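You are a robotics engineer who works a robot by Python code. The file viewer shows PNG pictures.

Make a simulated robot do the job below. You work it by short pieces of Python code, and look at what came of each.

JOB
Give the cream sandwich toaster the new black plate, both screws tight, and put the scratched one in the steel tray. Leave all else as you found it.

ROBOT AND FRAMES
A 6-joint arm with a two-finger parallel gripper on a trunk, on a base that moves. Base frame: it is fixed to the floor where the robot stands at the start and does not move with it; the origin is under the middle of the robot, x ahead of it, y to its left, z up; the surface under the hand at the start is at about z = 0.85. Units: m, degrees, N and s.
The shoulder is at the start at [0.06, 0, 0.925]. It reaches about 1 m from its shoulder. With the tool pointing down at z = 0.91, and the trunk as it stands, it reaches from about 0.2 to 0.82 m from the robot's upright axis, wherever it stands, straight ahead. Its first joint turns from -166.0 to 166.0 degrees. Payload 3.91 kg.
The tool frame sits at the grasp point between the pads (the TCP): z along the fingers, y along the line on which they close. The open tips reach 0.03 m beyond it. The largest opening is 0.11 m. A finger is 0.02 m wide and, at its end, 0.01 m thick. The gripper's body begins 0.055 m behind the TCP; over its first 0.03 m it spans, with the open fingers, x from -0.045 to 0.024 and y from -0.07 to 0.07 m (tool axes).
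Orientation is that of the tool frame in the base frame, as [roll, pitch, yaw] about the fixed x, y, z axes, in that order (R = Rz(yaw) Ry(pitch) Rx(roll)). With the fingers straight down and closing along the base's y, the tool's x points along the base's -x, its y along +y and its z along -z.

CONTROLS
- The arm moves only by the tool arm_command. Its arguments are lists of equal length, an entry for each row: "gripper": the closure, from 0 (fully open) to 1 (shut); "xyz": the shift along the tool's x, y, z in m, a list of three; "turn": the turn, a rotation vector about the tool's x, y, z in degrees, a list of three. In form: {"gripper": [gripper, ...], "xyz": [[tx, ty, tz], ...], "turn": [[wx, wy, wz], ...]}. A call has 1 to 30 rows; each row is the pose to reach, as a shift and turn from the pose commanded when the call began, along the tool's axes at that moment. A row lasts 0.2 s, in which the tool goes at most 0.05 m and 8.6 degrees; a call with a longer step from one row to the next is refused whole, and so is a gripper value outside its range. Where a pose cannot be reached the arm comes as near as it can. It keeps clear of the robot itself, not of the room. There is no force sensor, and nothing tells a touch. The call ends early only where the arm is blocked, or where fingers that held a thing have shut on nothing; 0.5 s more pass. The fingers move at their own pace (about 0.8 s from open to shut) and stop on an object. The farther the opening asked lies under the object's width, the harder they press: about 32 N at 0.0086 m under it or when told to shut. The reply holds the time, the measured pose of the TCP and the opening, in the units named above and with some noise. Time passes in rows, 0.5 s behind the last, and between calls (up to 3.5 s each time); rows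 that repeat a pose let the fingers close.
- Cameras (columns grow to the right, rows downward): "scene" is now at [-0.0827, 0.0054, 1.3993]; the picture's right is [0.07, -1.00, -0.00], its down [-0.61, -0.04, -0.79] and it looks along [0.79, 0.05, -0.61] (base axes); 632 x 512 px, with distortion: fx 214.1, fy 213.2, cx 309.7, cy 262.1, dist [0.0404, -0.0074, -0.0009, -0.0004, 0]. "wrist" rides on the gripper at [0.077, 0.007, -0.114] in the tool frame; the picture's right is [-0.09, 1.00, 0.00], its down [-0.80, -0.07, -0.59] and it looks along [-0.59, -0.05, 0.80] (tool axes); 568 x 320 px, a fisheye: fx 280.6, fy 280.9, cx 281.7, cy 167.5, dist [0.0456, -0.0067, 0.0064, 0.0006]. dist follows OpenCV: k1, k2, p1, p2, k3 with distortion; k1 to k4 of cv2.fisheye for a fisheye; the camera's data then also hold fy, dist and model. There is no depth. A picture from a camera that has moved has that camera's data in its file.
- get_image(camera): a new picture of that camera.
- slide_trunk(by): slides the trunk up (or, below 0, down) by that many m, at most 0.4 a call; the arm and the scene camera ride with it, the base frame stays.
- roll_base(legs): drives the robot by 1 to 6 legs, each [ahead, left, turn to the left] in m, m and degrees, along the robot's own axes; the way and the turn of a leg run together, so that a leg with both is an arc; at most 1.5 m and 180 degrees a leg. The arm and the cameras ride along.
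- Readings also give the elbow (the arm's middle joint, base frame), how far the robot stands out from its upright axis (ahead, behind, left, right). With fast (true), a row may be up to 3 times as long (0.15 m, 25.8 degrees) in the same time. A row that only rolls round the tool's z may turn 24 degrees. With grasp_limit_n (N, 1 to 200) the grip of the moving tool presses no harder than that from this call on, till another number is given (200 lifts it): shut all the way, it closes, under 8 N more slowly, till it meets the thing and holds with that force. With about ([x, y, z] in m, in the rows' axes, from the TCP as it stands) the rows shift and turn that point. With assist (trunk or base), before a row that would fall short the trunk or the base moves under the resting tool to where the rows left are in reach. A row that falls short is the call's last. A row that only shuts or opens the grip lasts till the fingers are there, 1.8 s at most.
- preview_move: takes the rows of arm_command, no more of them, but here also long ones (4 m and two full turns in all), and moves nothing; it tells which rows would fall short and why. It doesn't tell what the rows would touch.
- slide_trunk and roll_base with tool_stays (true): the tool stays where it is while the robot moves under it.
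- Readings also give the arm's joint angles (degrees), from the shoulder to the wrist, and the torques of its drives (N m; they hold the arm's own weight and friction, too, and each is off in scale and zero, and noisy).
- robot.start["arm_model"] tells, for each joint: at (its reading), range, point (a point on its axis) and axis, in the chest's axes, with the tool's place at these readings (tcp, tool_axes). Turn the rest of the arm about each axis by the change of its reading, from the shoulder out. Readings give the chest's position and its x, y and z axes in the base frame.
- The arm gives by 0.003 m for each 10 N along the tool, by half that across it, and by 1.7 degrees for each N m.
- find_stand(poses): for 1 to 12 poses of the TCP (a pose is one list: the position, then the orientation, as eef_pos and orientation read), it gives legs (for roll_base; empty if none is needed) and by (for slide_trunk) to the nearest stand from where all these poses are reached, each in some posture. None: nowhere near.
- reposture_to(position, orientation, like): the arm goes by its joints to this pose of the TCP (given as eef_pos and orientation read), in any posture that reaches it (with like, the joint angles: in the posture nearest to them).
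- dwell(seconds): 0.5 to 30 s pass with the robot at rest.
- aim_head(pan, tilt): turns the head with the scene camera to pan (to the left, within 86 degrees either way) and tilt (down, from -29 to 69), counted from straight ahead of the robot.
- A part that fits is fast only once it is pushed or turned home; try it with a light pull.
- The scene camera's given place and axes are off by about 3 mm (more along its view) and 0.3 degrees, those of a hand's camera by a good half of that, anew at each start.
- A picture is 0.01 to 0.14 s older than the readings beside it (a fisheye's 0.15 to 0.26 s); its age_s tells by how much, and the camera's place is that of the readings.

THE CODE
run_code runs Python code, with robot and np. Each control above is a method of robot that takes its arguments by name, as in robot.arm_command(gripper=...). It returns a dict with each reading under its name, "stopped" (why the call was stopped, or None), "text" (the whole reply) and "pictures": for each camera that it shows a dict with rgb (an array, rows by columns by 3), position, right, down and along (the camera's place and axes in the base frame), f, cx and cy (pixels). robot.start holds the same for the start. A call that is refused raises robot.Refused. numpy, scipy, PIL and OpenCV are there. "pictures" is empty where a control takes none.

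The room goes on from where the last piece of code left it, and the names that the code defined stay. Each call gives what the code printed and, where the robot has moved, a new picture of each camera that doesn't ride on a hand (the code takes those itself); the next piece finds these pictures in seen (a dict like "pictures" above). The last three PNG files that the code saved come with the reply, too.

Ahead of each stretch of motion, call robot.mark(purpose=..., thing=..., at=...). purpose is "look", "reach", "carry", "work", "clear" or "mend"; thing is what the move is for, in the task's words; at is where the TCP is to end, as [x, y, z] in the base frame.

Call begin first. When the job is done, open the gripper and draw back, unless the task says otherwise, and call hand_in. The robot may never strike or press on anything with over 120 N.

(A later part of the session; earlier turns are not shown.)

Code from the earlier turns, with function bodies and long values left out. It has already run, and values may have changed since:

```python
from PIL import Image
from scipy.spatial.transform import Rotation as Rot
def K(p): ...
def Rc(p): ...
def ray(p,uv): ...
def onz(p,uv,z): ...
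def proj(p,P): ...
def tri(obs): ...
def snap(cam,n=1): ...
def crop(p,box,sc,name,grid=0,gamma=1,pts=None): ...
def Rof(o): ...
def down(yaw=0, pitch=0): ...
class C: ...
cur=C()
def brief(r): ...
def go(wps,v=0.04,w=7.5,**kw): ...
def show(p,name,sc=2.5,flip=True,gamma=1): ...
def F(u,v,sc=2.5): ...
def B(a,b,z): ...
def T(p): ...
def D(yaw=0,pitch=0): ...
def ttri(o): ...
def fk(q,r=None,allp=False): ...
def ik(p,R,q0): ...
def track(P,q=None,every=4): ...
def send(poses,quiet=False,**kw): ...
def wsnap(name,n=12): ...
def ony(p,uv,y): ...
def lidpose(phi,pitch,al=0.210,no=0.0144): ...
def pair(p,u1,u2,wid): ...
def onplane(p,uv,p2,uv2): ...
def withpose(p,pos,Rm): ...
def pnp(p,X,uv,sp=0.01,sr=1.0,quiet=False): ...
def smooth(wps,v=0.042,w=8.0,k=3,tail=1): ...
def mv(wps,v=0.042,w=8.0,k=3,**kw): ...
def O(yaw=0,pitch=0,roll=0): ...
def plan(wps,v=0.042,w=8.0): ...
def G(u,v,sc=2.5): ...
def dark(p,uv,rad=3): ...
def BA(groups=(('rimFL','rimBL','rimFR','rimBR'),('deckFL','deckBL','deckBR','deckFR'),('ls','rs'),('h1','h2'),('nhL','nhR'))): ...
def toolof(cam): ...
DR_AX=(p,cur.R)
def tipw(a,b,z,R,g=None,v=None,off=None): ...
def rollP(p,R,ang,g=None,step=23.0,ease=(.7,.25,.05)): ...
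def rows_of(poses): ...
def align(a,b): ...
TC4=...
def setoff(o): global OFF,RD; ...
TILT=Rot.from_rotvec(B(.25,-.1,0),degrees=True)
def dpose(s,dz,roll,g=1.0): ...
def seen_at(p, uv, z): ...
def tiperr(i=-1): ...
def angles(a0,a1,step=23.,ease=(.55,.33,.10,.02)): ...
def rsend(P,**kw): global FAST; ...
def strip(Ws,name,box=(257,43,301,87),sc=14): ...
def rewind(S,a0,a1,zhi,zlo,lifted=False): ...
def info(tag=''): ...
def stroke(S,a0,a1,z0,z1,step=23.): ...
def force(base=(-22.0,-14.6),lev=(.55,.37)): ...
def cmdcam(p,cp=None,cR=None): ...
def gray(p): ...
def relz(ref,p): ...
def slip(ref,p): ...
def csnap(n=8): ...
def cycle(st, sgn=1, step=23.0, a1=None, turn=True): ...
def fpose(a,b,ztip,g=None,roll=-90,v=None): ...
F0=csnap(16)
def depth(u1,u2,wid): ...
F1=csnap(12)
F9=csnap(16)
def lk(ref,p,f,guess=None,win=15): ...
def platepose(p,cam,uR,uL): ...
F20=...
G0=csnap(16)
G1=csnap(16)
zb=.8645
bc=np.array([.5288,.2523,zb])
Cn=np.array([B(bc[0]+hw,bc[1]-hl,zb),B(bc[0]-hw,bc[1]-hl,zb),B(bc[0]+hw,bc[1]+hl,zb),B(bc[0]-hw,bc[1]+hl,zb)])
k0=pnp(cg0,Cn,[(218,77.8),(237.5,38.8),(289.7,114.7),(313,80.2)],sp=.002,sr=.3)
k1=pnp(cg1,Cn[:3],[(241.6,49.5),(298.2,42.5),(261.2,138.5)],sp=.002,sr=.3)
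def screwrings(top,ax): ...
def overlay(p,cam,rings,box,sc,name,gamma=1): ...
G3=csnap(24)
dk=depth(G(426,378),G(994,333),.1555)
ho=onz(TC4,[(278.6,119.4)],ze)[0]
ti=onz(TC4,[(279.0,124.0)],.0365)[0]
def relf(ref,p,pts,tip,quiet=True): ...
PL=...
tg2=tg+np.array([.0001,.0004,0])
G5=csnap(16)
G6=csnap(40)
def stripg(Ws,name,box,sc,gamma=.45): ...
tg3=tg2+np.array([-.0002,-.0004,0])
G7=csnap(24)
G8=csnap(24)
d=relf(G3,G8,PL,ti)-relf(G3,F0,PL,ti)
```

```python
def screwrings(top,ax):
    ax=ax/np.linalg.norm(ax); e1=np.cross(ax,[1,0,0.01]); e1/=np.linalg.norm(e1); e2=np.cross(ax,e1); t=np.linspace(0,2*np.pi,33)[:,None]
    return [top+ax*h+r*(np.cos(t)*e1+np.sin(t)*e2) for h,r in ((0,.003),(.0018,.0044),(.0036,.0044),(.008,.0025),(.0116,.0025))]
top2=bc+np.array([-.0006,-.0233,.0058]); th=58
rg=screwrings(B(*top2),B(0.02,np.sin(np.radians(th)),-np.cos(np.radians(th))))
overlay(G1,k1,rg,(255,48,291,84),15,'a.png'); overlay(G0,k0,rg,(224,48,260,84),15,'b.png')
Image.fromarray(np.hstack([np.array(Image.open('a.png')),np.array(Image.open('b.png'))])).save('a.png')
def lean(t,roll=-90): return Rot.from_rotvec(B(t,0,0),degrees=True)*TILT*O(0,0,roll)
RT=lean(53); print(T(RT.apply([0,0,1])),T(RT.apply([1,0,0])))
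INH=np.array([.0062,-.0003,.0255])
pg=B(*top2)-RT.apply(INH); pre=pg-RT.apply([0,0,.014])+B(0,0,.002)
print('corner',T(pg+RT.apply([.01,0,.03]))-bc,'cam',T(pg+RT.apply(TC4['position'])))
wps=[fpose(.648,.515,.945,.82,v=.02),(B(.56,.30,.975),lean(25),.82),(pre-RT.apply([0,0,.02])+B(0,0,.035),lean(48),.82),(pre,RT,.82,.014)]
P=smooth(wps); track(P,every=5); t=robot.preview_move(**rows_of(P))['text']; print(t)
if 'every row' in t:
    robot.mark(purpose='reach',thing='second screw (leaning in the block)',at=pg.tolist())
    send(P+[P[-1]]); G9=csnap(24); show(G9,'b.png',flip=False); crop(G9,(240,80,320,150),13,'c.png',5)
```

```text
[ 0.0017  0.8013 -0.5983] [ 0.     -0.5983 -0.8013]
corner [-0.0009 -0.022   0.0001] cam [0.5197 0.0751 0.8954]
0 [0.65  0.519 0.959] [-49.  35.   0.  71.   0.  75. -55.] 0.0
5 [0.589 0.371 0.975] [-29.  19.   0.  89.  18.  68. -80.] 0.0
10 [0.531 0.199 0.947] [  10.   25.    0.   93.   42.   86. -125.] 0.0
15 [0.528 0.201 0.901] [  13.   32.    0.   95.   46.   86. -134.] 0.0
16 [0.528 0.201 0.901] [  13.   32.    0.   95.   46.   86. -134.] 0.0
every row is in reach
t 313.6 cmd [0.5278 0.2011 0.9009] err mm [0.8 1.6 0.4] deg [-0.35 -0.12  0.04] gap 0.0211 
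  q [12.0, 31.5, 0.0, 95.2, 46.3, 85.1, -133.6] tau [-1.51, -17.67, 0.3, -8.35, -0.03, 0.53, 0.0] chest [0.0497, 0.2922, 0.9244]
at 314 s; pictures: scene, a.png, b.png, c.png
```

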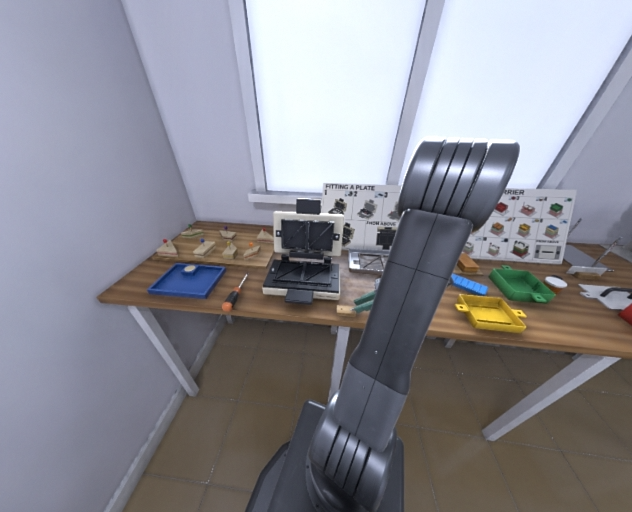

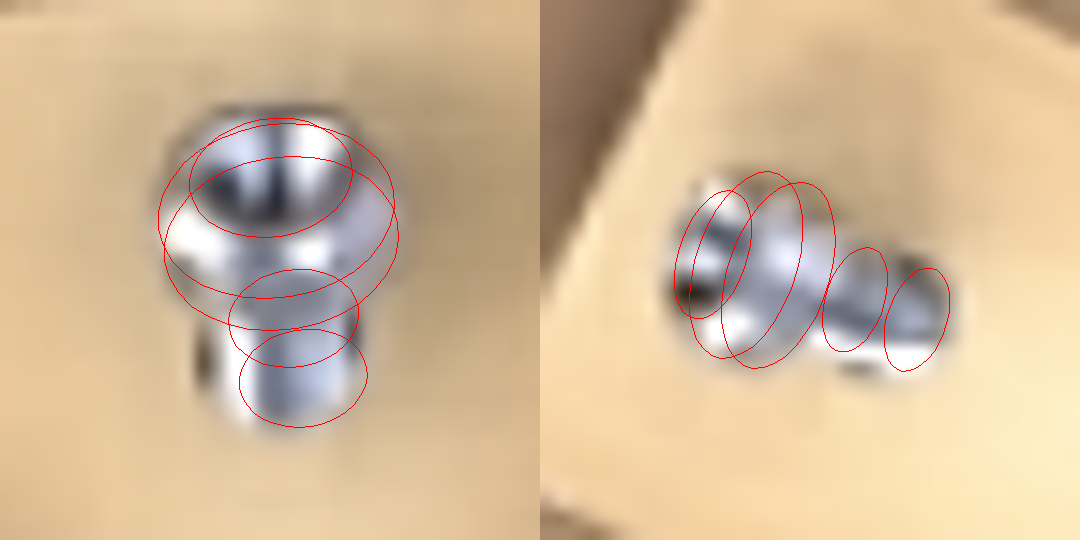

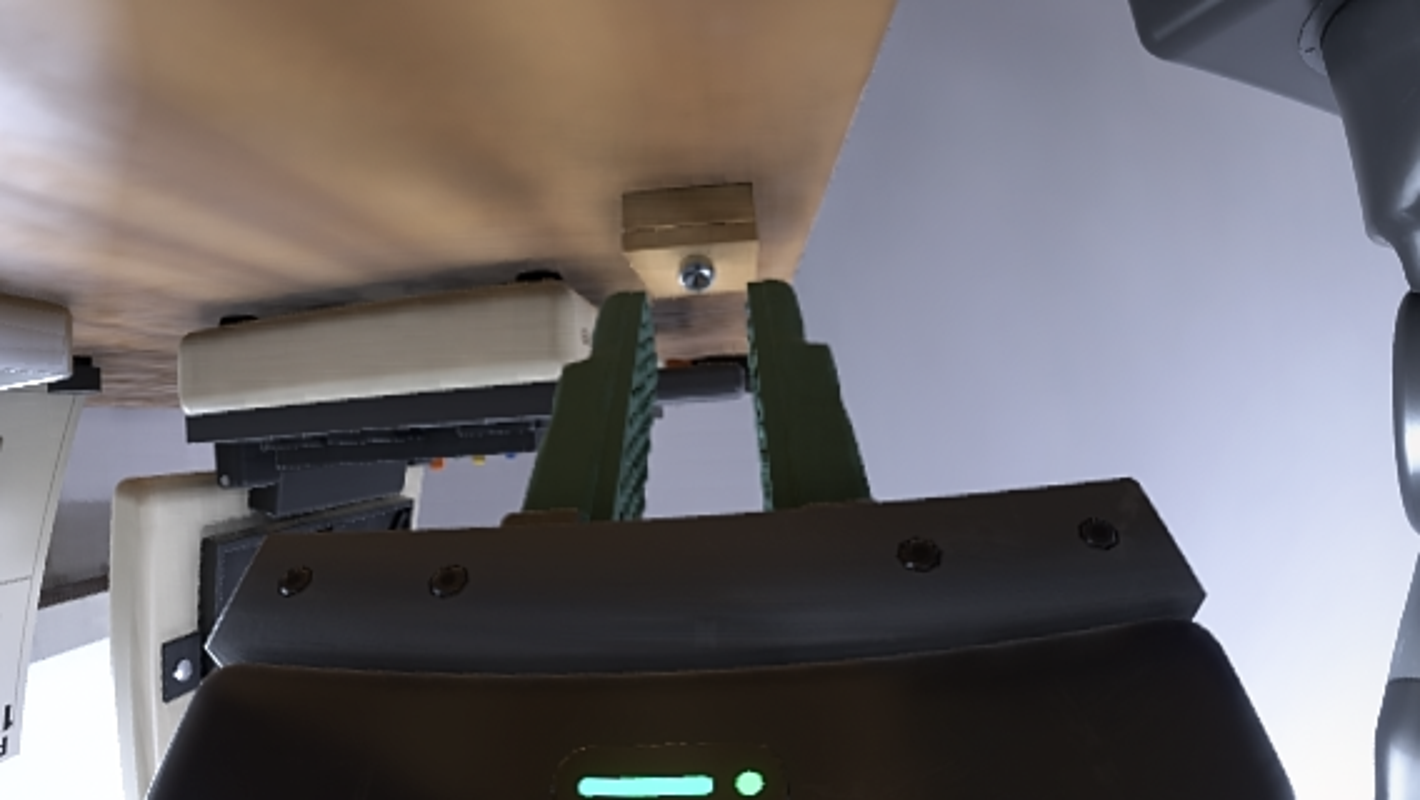

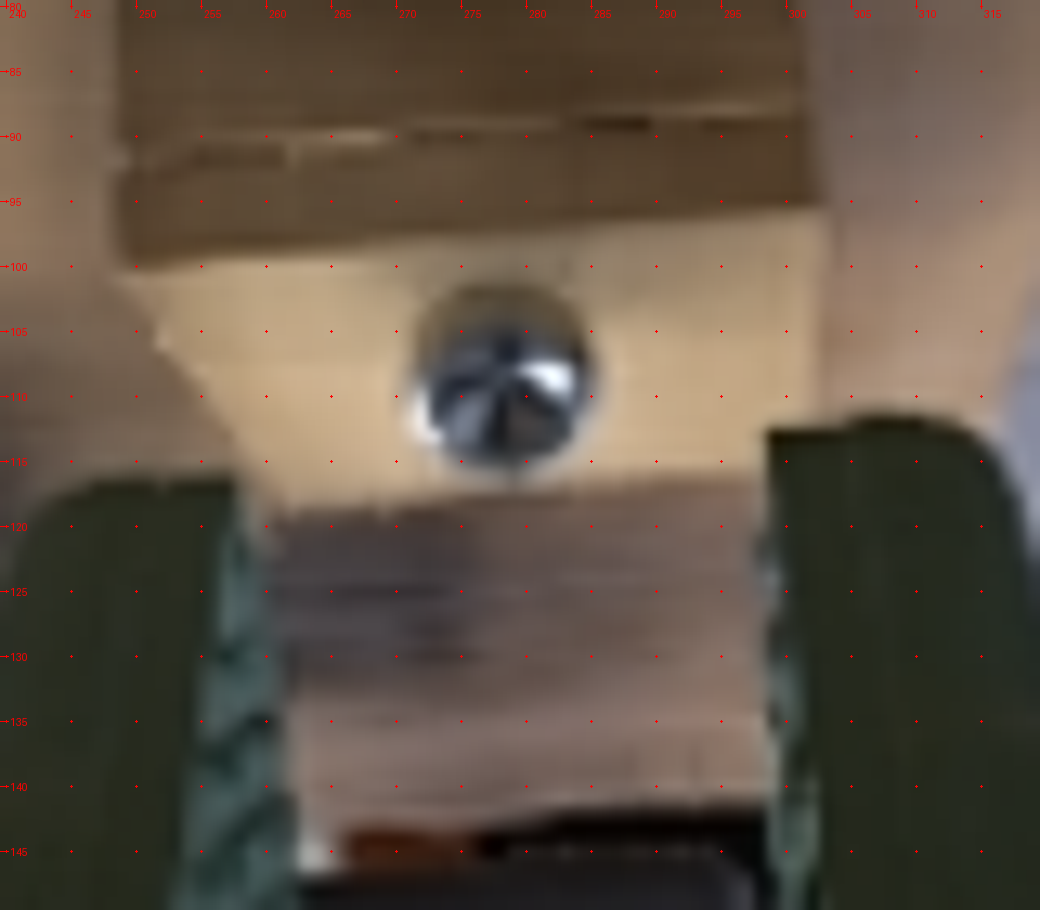

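```python
k9=pnp(cmdcam(G9),Cn,[(248.4,100.5),(303.2,95.3),(260.3,119.5),(301.7,116)],sp=.0015,sr=.25)
hx=ttri([(k9,(278.5,109.9)),(k1,(272.8,58.3)),(k0,(234.7,65))]); print((hx[0]-bc)*1e3,hx[1])
def toolof4(cam):
    Rt=Rc(cam)@Rc(TC4).T; return cam['position']-Rt@TC4['position'],Rot.from_matrix(Rt)
tp,tR=toolof4(k9); INH=np.array([.0067,-.0003,.0257])
err=tp+tR.apply(INH)-(cur.p+cur.R.apply(INH)); print(T(err)*1e3)
RT=lean(55); pg=B(*hx[0])-RT.apply(INH)-err
print('corner',(T(pg+err+RT.apply([.01,0,.03]))-bc)*1e3,'cam',T(pg+RT.apply(TC4['position'])))
p0,R0_=cur.p.copy(),cur.R
send([(p0+(pg-p0)*s,lean(53+2*s),g) for s,g in ((.3,.82),(.65,.84),(.9,.86),(.99,.86),(1,.86))])
G10=csnap(24); crop(G10,(240,85,320,155),13,'c.png',5,pts=proj(TC4,[INH]),gamma=.7)
```

```text
dpos mm [ 0.2  2.6 -0. ] drot [-0.56  0.06  0.1 ] res [0.1 0.6 1.2 0.3]
[ -0.6226 -23.568    5.7264] [array([-0.4,  0.1]), array([-0.3,  0.5]), array([-0. , -0.8])]
[-0.0752  2.3882 -1.511 ]
corner [ -0.915  -21.9155   0.5637] cam [0.5197 0.0718 0.892 ]
t 315.2 cmd [0.5279 0.209  0.8919] err mm [-0.2  0.8  0.3] deg [-0.05  0.    0.2 ] gap 0.0152 
  q [11.9, 33.1, 0.0, 95.7, 48.1, 85.2, -135.2] tau [-1.07, -18.33, 0.17, -8.3, -0.1, 0.66, -0.03] chest [0.0497, 0.2922, 0.9244]
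at 315 s; pictures: scene, c.png
```

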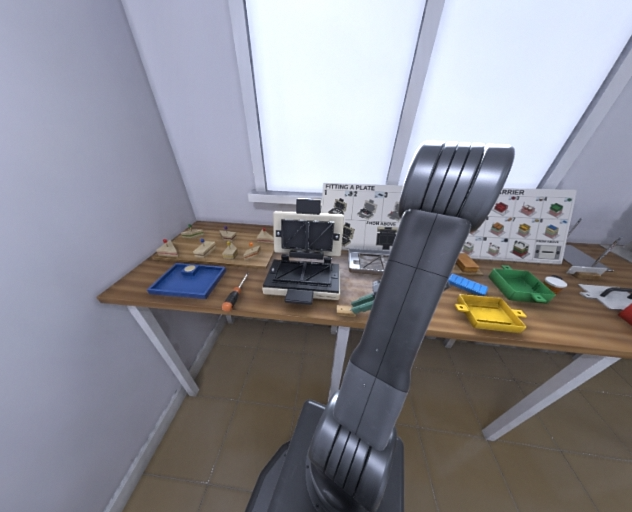

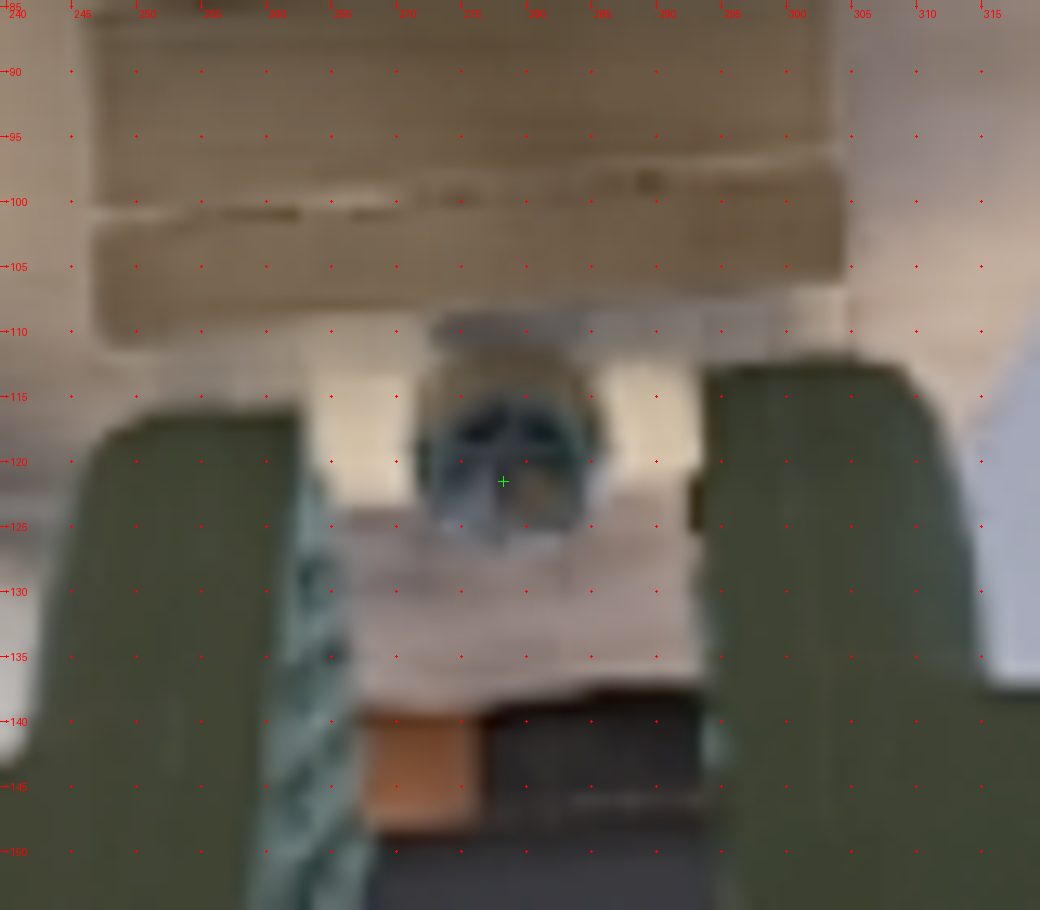

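```python
for p,uv in ((G1,[(241.6,49.5),(298.2,42.5)]),(G0,[(218,77.8),(237.5,38.8)]),(G0,[(289.7,114.7),(313,80.2)]),(F9,[(247.7,100.5),(302.2,95.8)]),(G0,[(237.5,38.8),(313,80.2)])):
    q_=seen_at(p,uv,zb); print(np.linalg.norm(q_[1]-q_[0]).round(4),q_.mean(0))
for w in (.0314,.032):
    m,_=depth((246.4,111.7),(304.8,106.3),w); print(w,m,'head top in hand',m+cur.R.inv().apply(B(-.0006,.0063,.0057)))
print('by command',cur.R.inv().apply(B(*hx[0])-cur.p))
```

```text
0.032 [0.5305 0.2226 0.8645]
0.0321 [0.5305 0.222  0.8645]
0.0323 [0.5299 0.2823 0.8645]
0.0323 [0.5305 0.2228 0.8645]
0.0605 [0.5141 0.252  0.8645]
0.0314 [ 0.0153 -0.001   0.024 ] head top in hand [ 0.0071 -0.0004  0.0259]
0.032 [ 0.0141 -0.0012  0.0266] head top in hand [ 0.0059 -0.0005  0.0285]
by command [ 0.0066 -0.0002  0.0285]
at 315 s; pictures: none, as the robot has not moved
```

```python
p1=cur.p+B(0,.0030,-.0008)
r=send([(cur.p*.3+p1*.7,RT,.86),(p1,RT,.86),(p1,RT,.86),(p1,RT,1.0)],grasp_limit_n=20)
G11=csnap(12)
if r['finger_gap']>.007:
    robot.mark(purpose='carry',thing='second screw to the right ear',at=fpose(.653,.288,.907)[0].tolist())
    u=-RT.apply([0,0,1])+B(0,0,.4)
    send([(p1+u*s,RT,1.0) for s in (.002,.006,.011,.0145,.015)])
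G12=csnap(16); stripg([G11,G12],'b.png',(255,90,305,140),13,.7)
```

```text
t 316.9 cmd [0.5279 0.212  0.8911] err mm [-0.1  1.  -0.2] deg [-0.25  0.11  0.26] gap 0.0079 
  q [11.5, 33.1, 0.0, 96.2, 48.2, 84.6, -135.2] tau [-1.2, -16.75, 0.78, -7.2, -0.43, 0.5, 0.04] chest [0.0496, 0.2922, 0.9244]
t 318.1 cmd [0.5279 0.1997 0.9056] err mm [ 1.2  0.2 -1.6] deg [0.05 0.06 0.08] gap 0.0079 
  q [13.0, 32.1, 0.0, 94.5, 47.3, 87.3, -134.0] tau [-1.28, -17.42, 0.47, -8.96, -0.14, 0.69, 0.04] chest [0.0497, 0.2921, 0.9244]
at 318 s; pictures: scene, b.png
```

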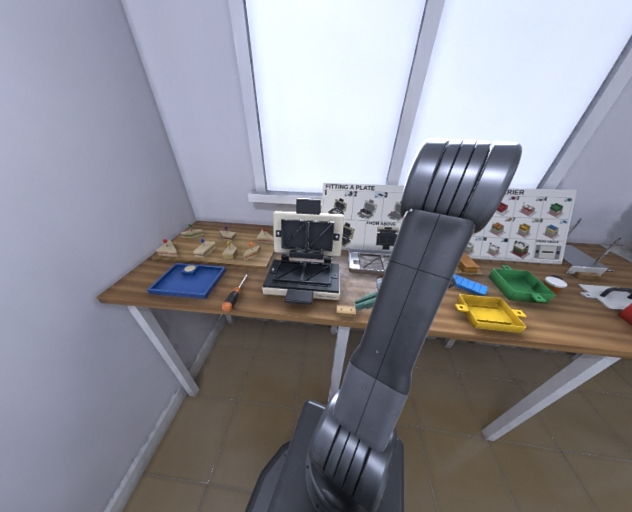

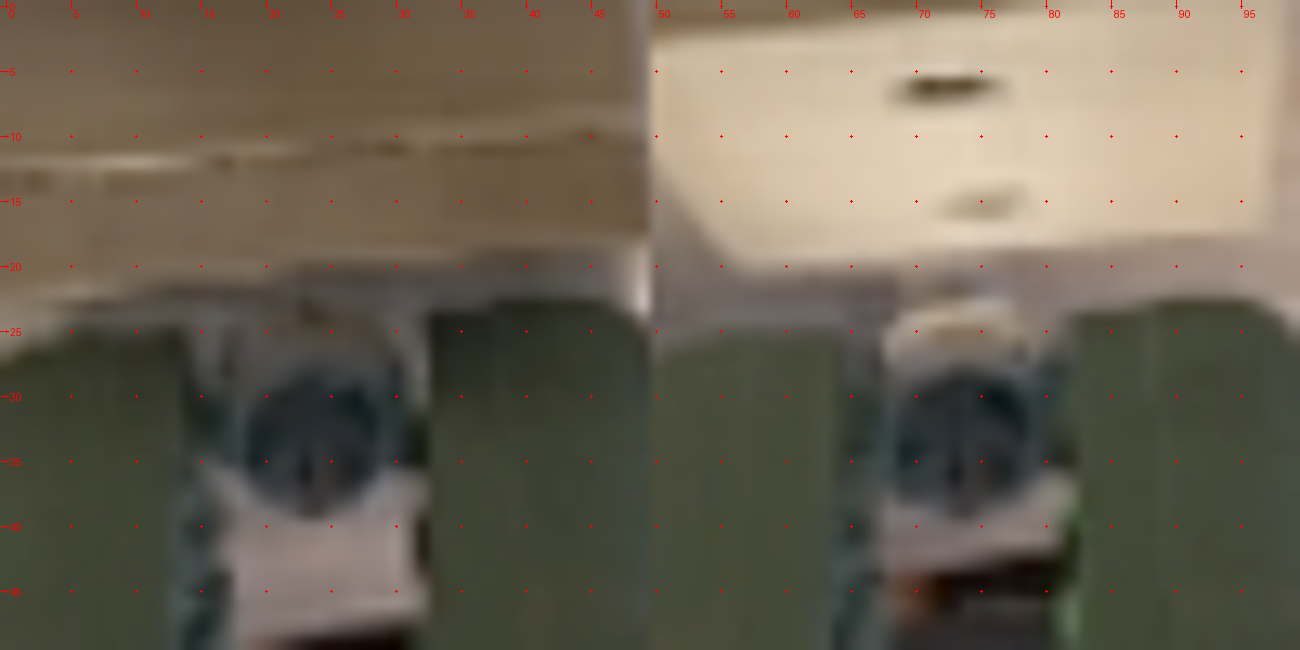

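```python
wps=[(cur.p+B(.003,0,.035),lean(48,-85),None,.025),(B(.56,.225,.975),lean(30,-45),None),(B(.61,.26,.985),lean(12,15),None),(B(.648,.287,.975),lean(1,75),None),fpose(.6535,.2905,.93,roll=90),fpose(.6535,.2905,.9155,roll=90,v=.007)]
P=smooth(wps,w=8.4); print(len(P)); track(P,every=6)
send(P)
G13=csnap(32); show(G13,'c.png',flip=False,gamma=.55)
crop(G13,(258,92,302,136),22,'b.png',5,gamma=.55)
```

```text
29
0 [0.529 0.2   0.916] [  13.   30.    0.   94.   46.   87. -130.] 0.0
6 [0.557 0.222 0.971] [ -0.  19.   0.  91.  32.  79. -71.] 0.0
12 [0.595 0.25  0.982] [-12.  18.   0.  88.  18.  72.  -9.] 0.0
18 [0.629 0.273 0.98 ] [-21.  22.   0.  85.   7.  71.  50.] 0.0
24 [0.653 0.29  0.958] [-25.  27.   0.  82.   0.  70. 100.] 0.0
28 [0.653 0.29  0.945] [-25.  28.   0.  83.   0.  69. 101.] 0.0
t 324.0 cmd [0.6534 0.2904 0.9455] err mm [1.2 0.9 0.4] deg [0.05 0.   0.1 ] gap 0.0079 
  q [-25.2, 28.0, 0.0, 83.1, 0.3, 68.7, 101.4] tau [-0.73, -18.49, 0.8, -12.65, -1.26, -0.17, -0.05] chest [0.0493, 0.2928, 0.925]
at 324 s; pictures: scene, c.png, b.png
```

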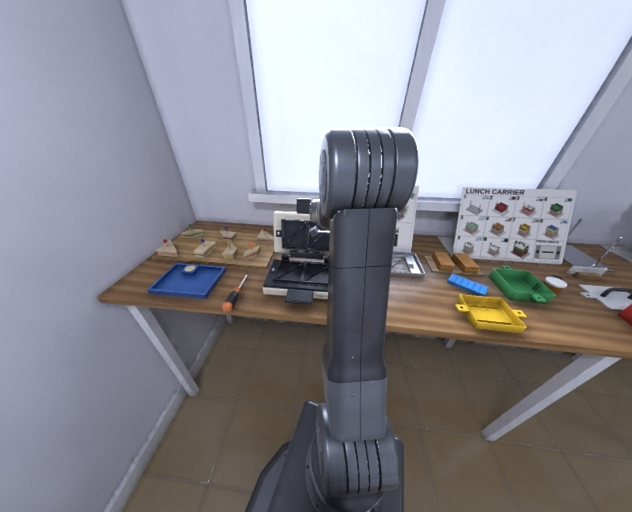

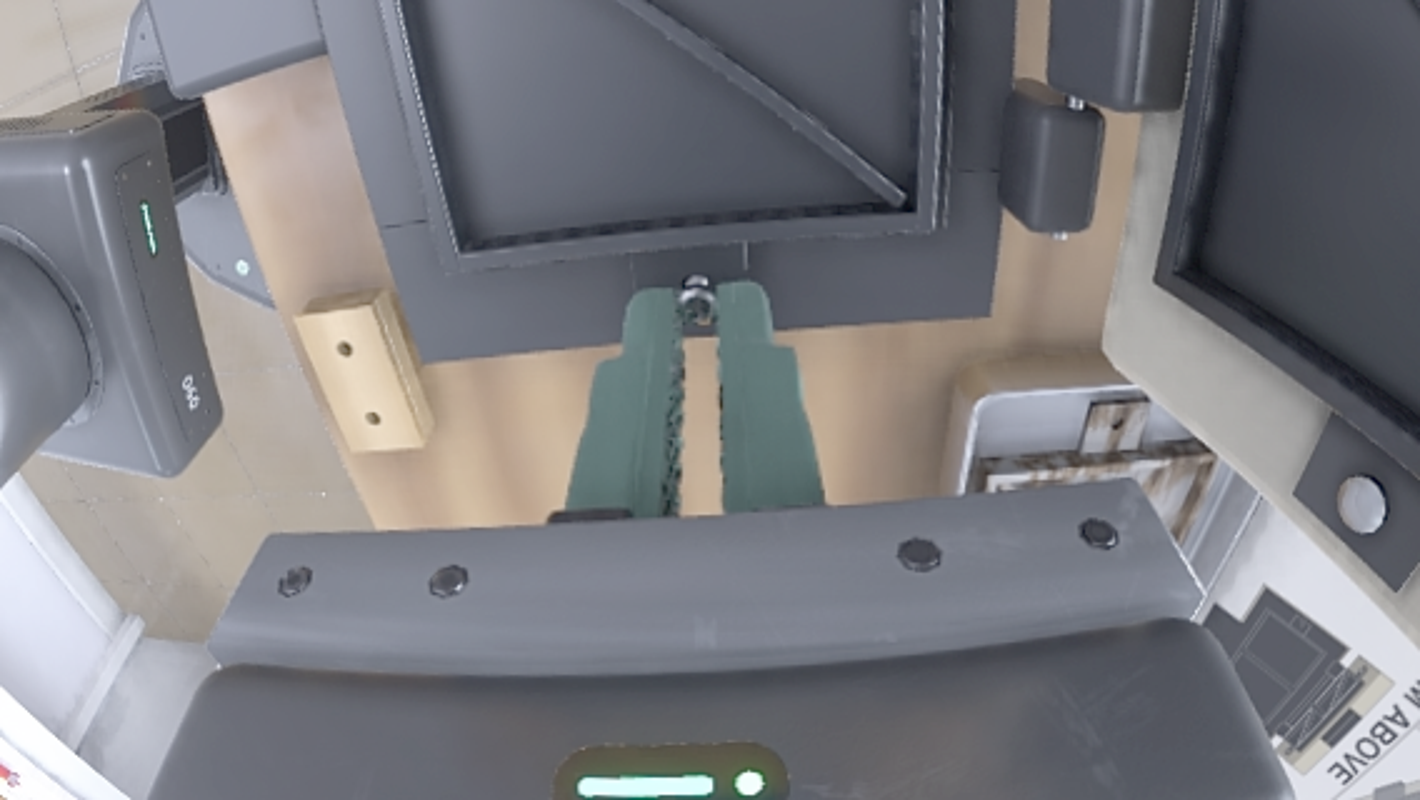

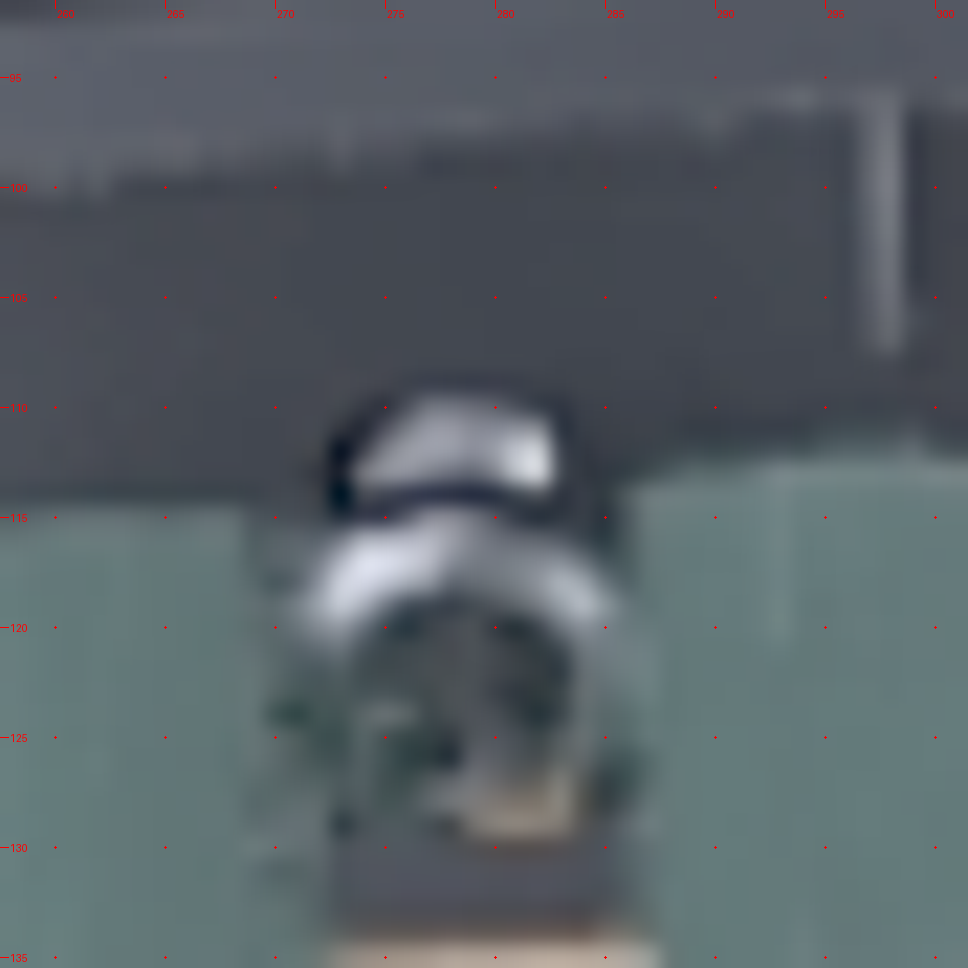

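```python
dk2=depth(G(422,364),G(990,317),.1555); print(dk,dk2)
def feats(zd,rim,ear,ridge,c1,c2):
    return np.array([onz(TC4,[rim],zd-.012)[0],onz(TC4,[ear],zd-.004)[0],onz(TC4,[ridge],zd-.009)[0],onz(TC4,[c1],zd-.012)[0],onz(TC4,[c2],zd-.012)[0]])
fa=feats(dk[0][2],(280,104.1),(299.8,103),G(908,213),G(465,266),G(921,229))
fb=feats(dk2[0][2],(280,97.9),(297.7,97),G(903,198),G(459,253),G(916,213))
print((fb-fa)*1e3)
dd=fb-fa; ho2=ho+np.array([dd[[0,2,3,4],0].mean(),dd[1:,1].mean(),dd[0,2]])
ti2=onz(TC4,[(278.3,113.2)],.036)[0]; print(ho2,ti2,onz(TC4,[(278.7,123.2)],.0245))
need2=T(cur.R.apply(ho2-ti2))*1e3; print(need2)
PR=[((422,364),.9015),((990,317),.9015),((1061,236),.917),((1076,101),.917),((903,198),.909),((345,348),.8645),((373,418),.8645),((388,289),.8645),((1117,424),.858),((459,253),.913),((380,226),.9015)]
tr=np.array([.6535,.2905,.9155])+need2/1e3
send([fpose(tr[0],tr[1],tr[2]+z,roll=90) for z in (.003,.0015,.001,.001,.001)])
G14=csnap(24); got=relf(G13,G14,PR,ti2,False); print('left to go',need2-got)
crop(G14,(258,92,302,136),22,'b.png',5,gamma=.5)
```

```text
(array([-0.0164, -0.0006,  0.043 ]), np.float64(0.22)) (array([-0.0128, -0.0015,  0.0451]), np.float64(0.36))
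[[ 2.8236  0.2493  2.1572]
 [ 2.9988 -0.9398  2.1572]
 [ 2.8417 -0.7229  2.1572]
 [ 2.5544 -1.512   2.1572]
 [ 3.0285 -0.7317  2.1572]]
[ 0.0041 -0.0017  0.0411] [ 0.0069 -0.0004  0.036 ] [[ 0.0063 -0.0001  0.0245]]
[-1.3504 -2.7499 -5.1591]
t 325.1 cmd [0.6521 0.2876 0.9413] err mm [ 0.2  1.9 -0.2] deg [0.05 0.1  0.1 ] gap 0.0079 
  q [-25.0, 28.1, 0.0, 83.9, 0.3, 67.8, 101.1] tau [-1.38, -18.84, 0.77, -12.41, -1.4, 0.01, -0.03] chest [0.0493, 0.2929, 0.925]
dpos mm [-2.  -3.1 -6.4] drot [ 0.   -0.03  0.06] res [0.4 0.1 2.8 0.3 0.1 0.1 0.1 0.1 0.1 0.1 0.3]
left to go [0.4822 0.3743 1.2478]
at 325 s; pictures: scene, b.png
```

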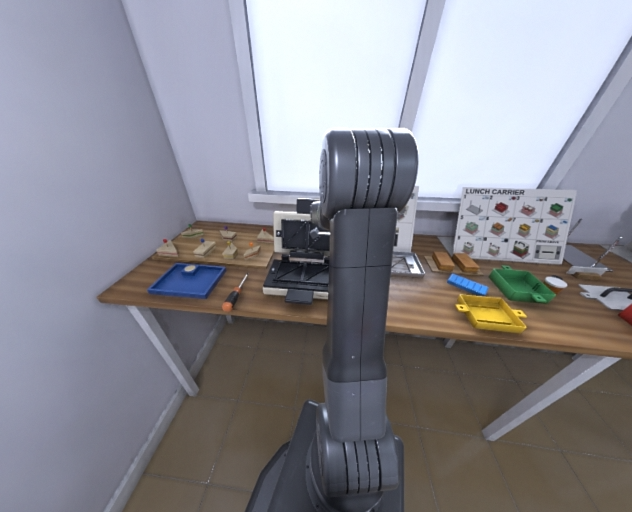

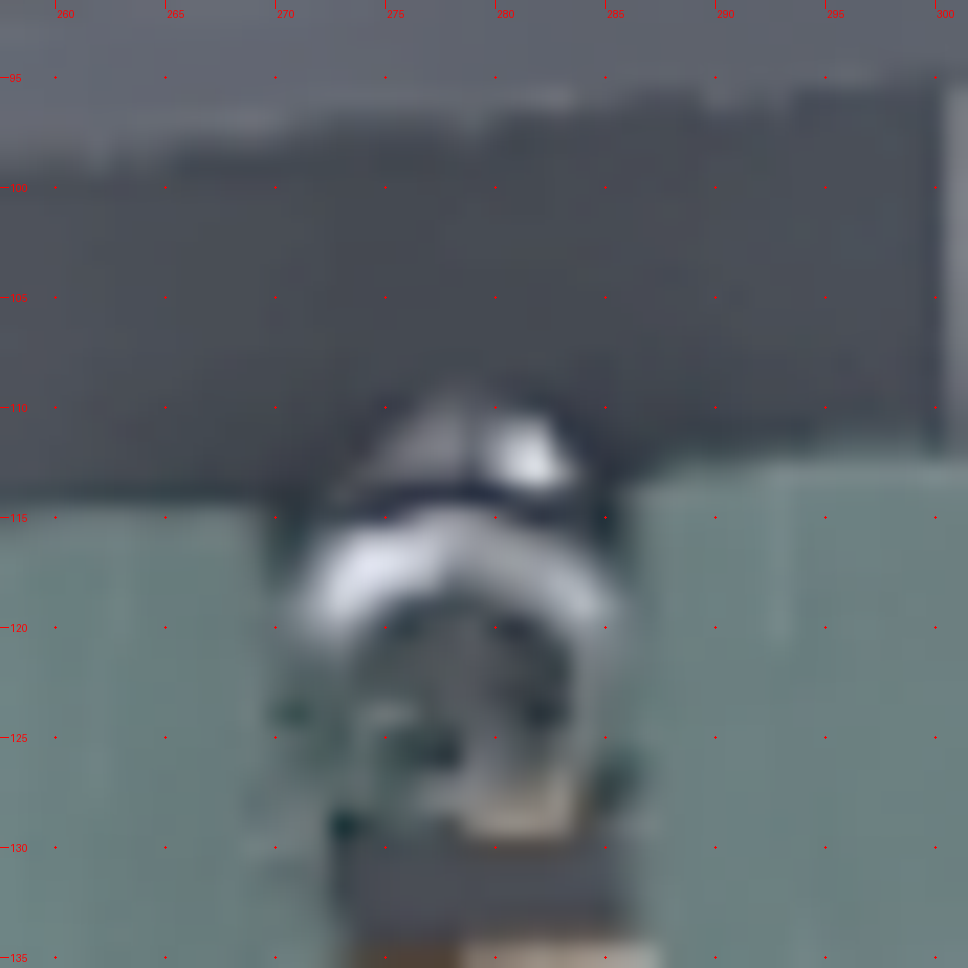

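```python
z0=tr[2]+.001
send([fpose(tr[0],tr[1],z0-z,roll=90) for z in (.0008,.0016,.002,.002)])
G15=csnap(24); got=relf(G14,G15,PR,ti2,False); print('moved',got)
stripg([G13,G14,G15],'b.png',(264,94,294,139),15,.45)
```

```text
t 326.0 cmd [0.6521 0.2876 0.9393] err mm [ 0.5  2.4 -0.6] deg [0.05 0.1  0.1 ] gap 0.0079 
  q [-25.0, 28.2, 0.0, 84.0, 0.3, 67.6, 101.1] tau [-1.21, -18.31, 0.92, -12.13, -1.43, -0.11, -0.03] chest [0.0493, 0.2929, 0.925]
dpos mm [ 0.1 -0.6 -0.8] drot [ 0.04 -0.02 -0.02] res [0.  0.1 0.1 0.3 0.2 0.2 0.1 0.5 0.  0.1 0. ]
moved [ 0.0889 -0.5234 -0.8101]
at 326 s; pictures: scene, b.png
```

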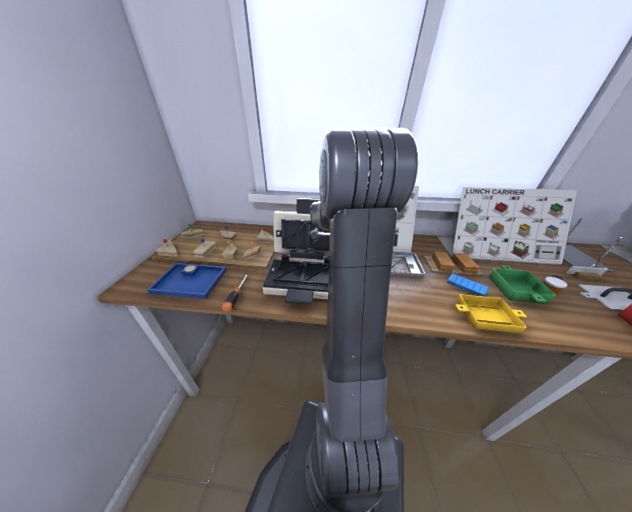

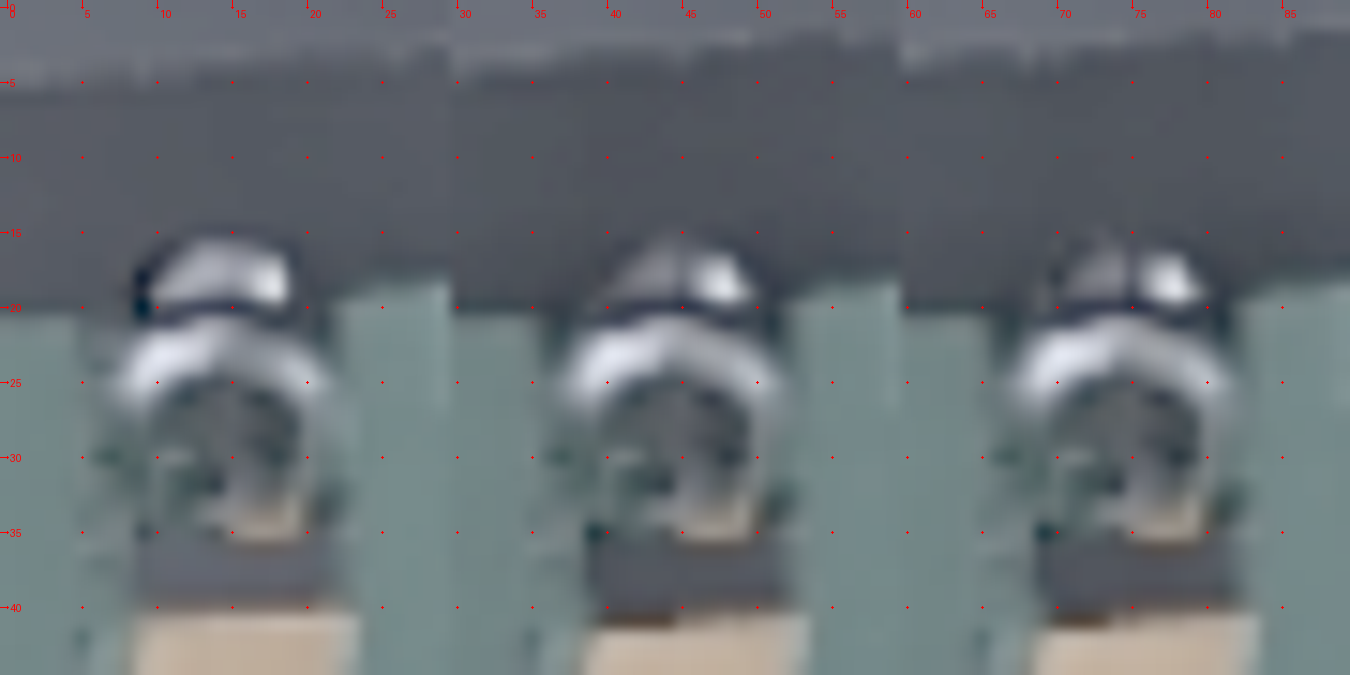

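```python
tr2=tr+np.array([.0002,.0003,0]); z0-=.002
send([fpose(tr2[0],tr2[1],z0-z,roll=90) for z in (.0005,.0014,.0021,.0024,.0024,.0024)])
G16=csnap(24); got=relf(G14,G16,PR,ti2,False); print('moved',got)
stripg([G14,G15,G16],'b.png',(264,94,294,139),15,.45)
```

```text
t 327.3 cmd [0.6523 0.2879 0.9369] err mm [0.8 2.8 0.4] deg [-0.05  0.1   0.1 ] gap 0.0079 
  q [-25.1, 28.4, 0.0, 84.2, 0.2, 67.3, 101.2] tau [-1.67, -18.65, 0.86, -12.85, -1.22, -0.16, 0.02] chest [0.0493, 0.2928, 0.925]
dpos mm [ 0.9  0.6 -3.2] drot [-0.02  0.13 -0.04] res [0.7 0.2 0.2 0.1 0.5 0.1 0.1 1.2 0.3 0.4 0.7]
moved [ 0.4773  0.5472 -3.1736]
at 327 s; pictures: scene, b.png
```

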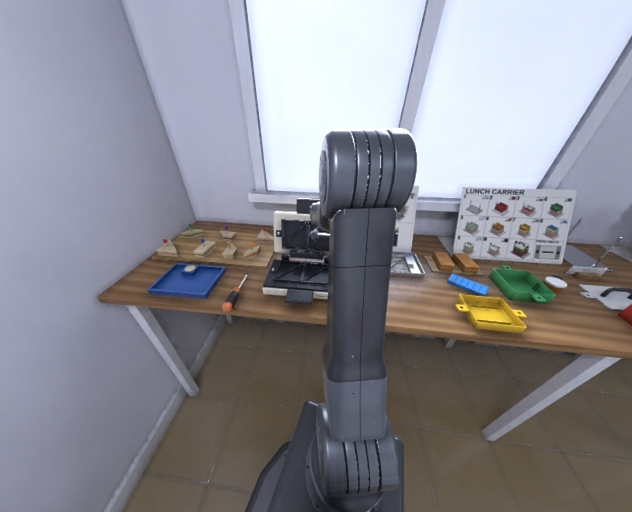

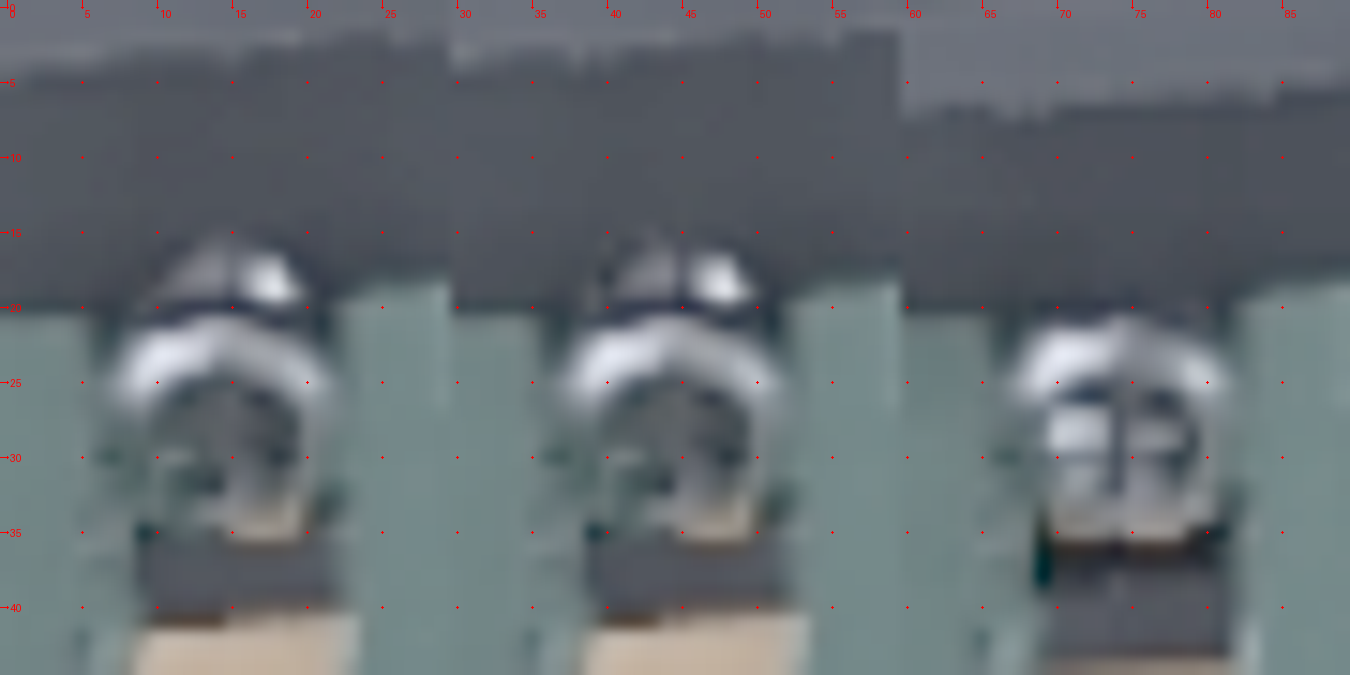

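```python
z0-=.0024
send([fpose(tr2[0],tr2[1],z0-.0008,roll=90)],quiet=True)
robot.mark(purpose='clear',thing='second screw',at=fpose(tr2[0],tr2[1],.93)[0].tolist())
send([fpose(tr2[0],tr2[1],z0-.0008,.84,90)]+[fpose(tr2[0],tr2[1],z,.82,90) for z in (.910,.916,.920,.921,.921)])
G17=csnap(24); show(G17,'c.png',flip=False,gamma=.55)
crop(np.hstack([G8['rgb'][98:143,260:300],G17['rgb'][85:130,260:300]]),(0,0,80,45),16,'b.png',5,.5)
```

```text
t 329.4 cmd [0.6523 0.2879 0.951 ] err mm [1.1 2.5 1.2] deg [-0.05  0.1  -0.2 ] gap 0.0206 
  q [-25.1, 27.4, 0.0, 82.8, 0.3, 69.6, 101.7] tau [-1.44, -18.03, 0.84, -12.7, -1.39, -0.09, 0.01] chest [0.0493, 0.2928, 0.925]
at 329 s; pictures: scene, c.png, b.png
```

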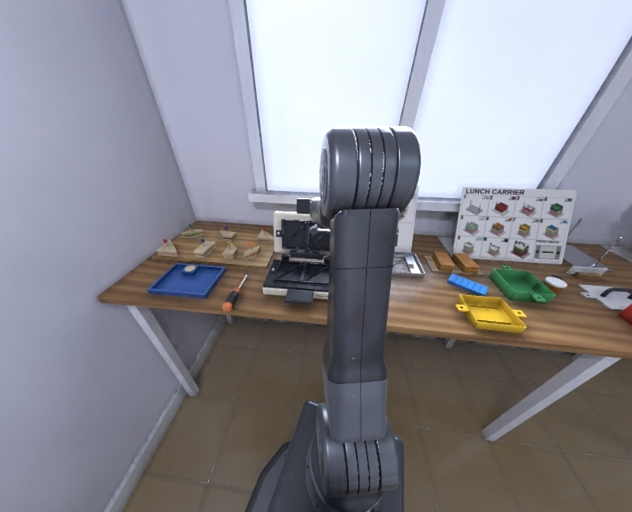

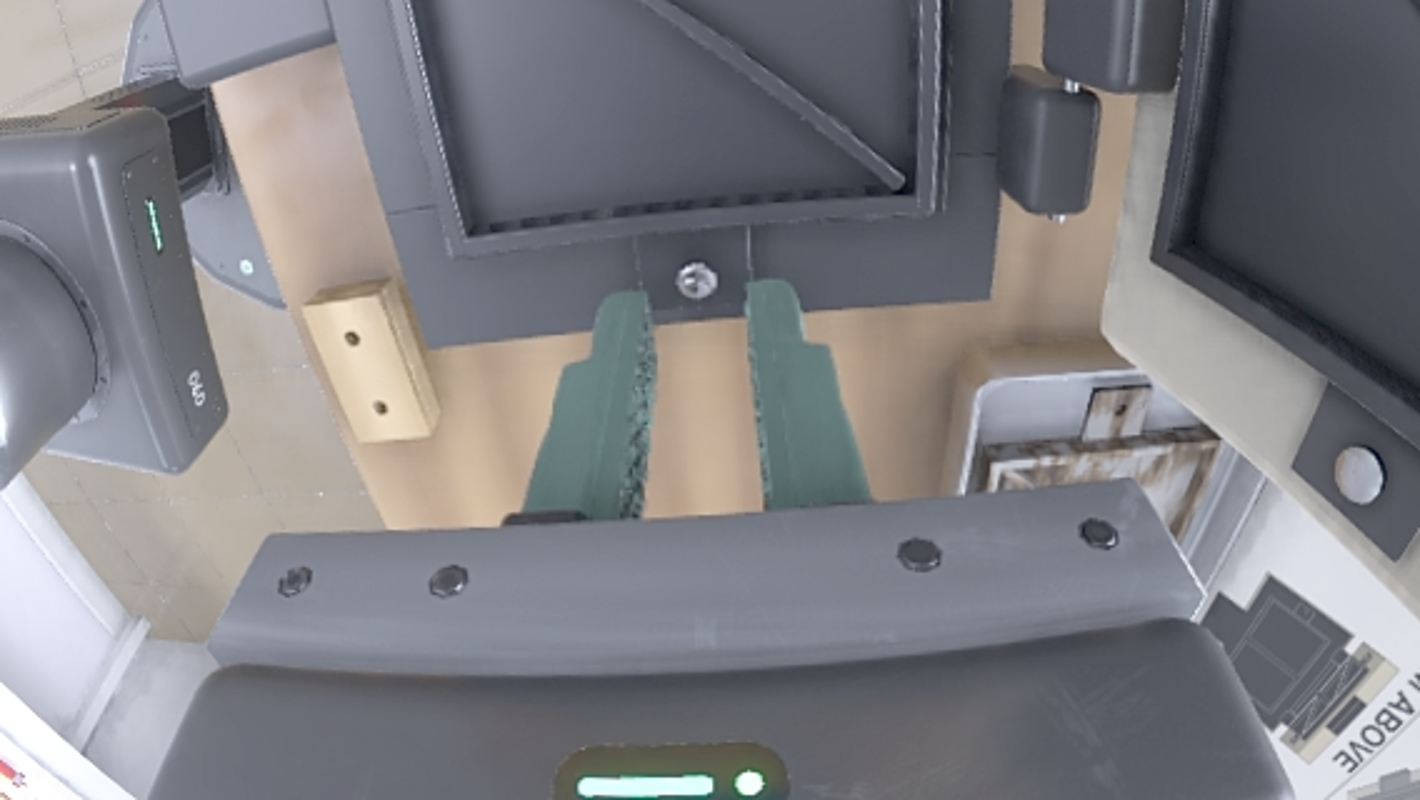

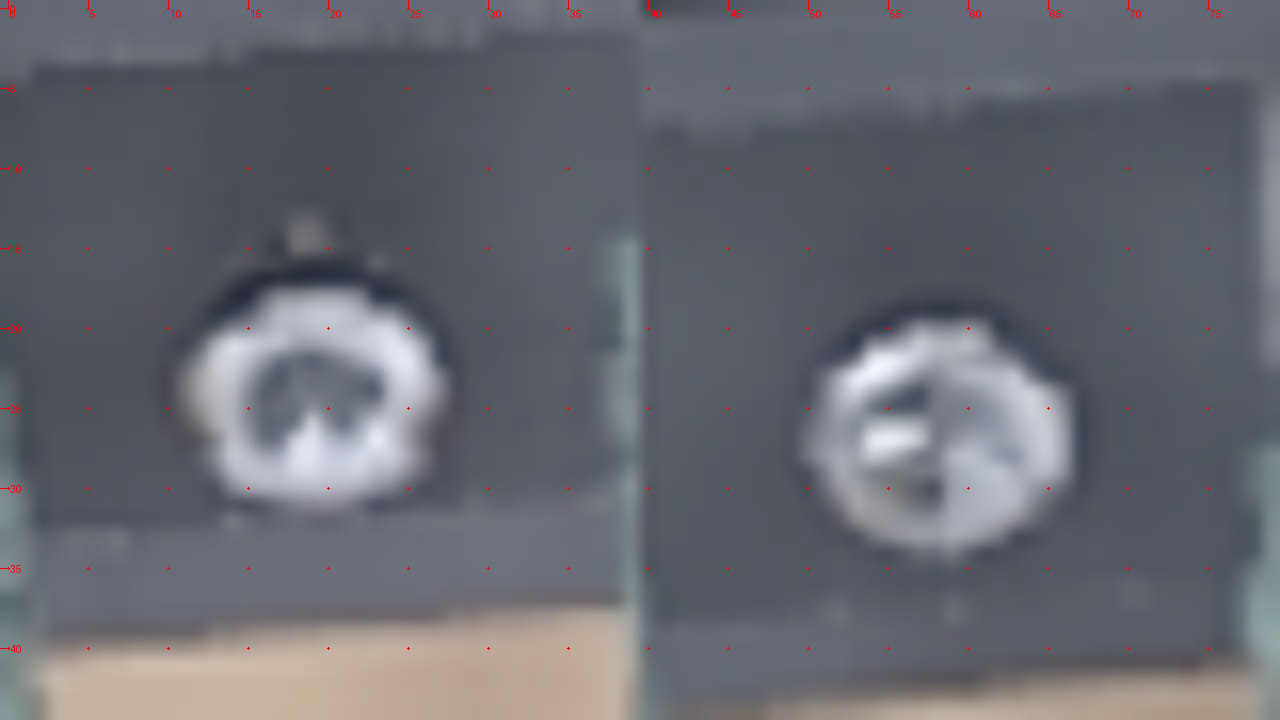

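```python
print(seen_at(F20,[G(1311,314)],.856),seen_at(F20,[G(1392,58)],.862))
pe,Re=DR_AX
wps=[fpose(.648,.295,.95,.8,85,v=.025),(B(.63,.38,1.01),O(0,10,35),.7),(B(.59,.50,1.025),O(0,32,-45),.6),(B(.545,.60,1.0),O(0,60,-120),.5),(B(.522,.634,.94),O(0,82,-170),.48),(pe+B(-.002,0,.035),Re,.48,.02)]
P=smooth(wps,w=8.4); print(len(P)); track(P,every=6)
robot.mark(purpose='reach',thing='screwdriver',at=pe.tolist())
h=len(P)//2
for ch in (P[:h],P[h:]):
    t=robot.preview_move(**rows_of(ch))['text']
    if 'every row' not in t: print(t); break
    send(ch)
H0=csnap(16); show(H0,'a.png',flip=False)
crop(H0,(230,40,330,210),6,'b.png',10,pts=proj(cmdcam(H0),[pe+Re.apply([0,0,z]) for z in (.163,.11,.06,0,-.04)]))
```

```text
[[0.6845 0.6434 0.856 ]] [[0.5833 0.6407 0.862 ]]
38
0 [0.651 0.291 0.962] [-25.  27.   0.  83.   0.  71. 100.] 0.0
6 [0.633 0.366 1.005] [-36.  20.   0.  85.  -4.  67.  67.] 0.0
12 [0.61  0.441 1.018] [-51.  16.   0.  92. -19.  58.  41.] 0.0
18 [0.584 0.512 1.022] [-63.  15.   0. 100. -38.  48.  18.] 0.0
24 [0.556 0.576 1.006] [-73.  21.   0. 108. -72.  50.   9.] 0.0
30 [0.532 0.619 0.966] [-79.  32.   0. 113. -98.  63.  -5.] 0.0
36 [0.521 0.636 0.901] [ -79.   48.    0.  115. -113.   80.  -16.] 0.0
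37 [0.521 0.636 0.9  ] [ -79.   48.    0.  115. -113.   80.  -16.] 0.0
t 334.4 cmd [0.5845 0.5122 1.0218] err mm [0.5 0.9 1.1] deg [-0.29 -0.02 -0.14] gap 0.0462 
  q [-63.0, 15.7, 0.0, 99.5, -38.0, 48.8, 17.6] tau [-0.34, -13.45, 0.73, -12.47, -1.7, -0.32, -0.06] chest [0.0478, 0.293, 0.9244]
t 338.4 cmd [0.5208 0.6359 0.9004] err mm [-2.   2.8  0.1] deg [-0.1  -0.03 -0.24] gap 0.057 
  q [-79.5, 47.6, 0.0, 115.0, -112.6, 80.1, -16.1] tau [-1.47, -20.45, 0.6, -4.92, -0.37, 1.04, -0.02] chest [0.0475, 0.2941, 0.9244]
at 338 s; pictures: scene, a.png, b.png
```

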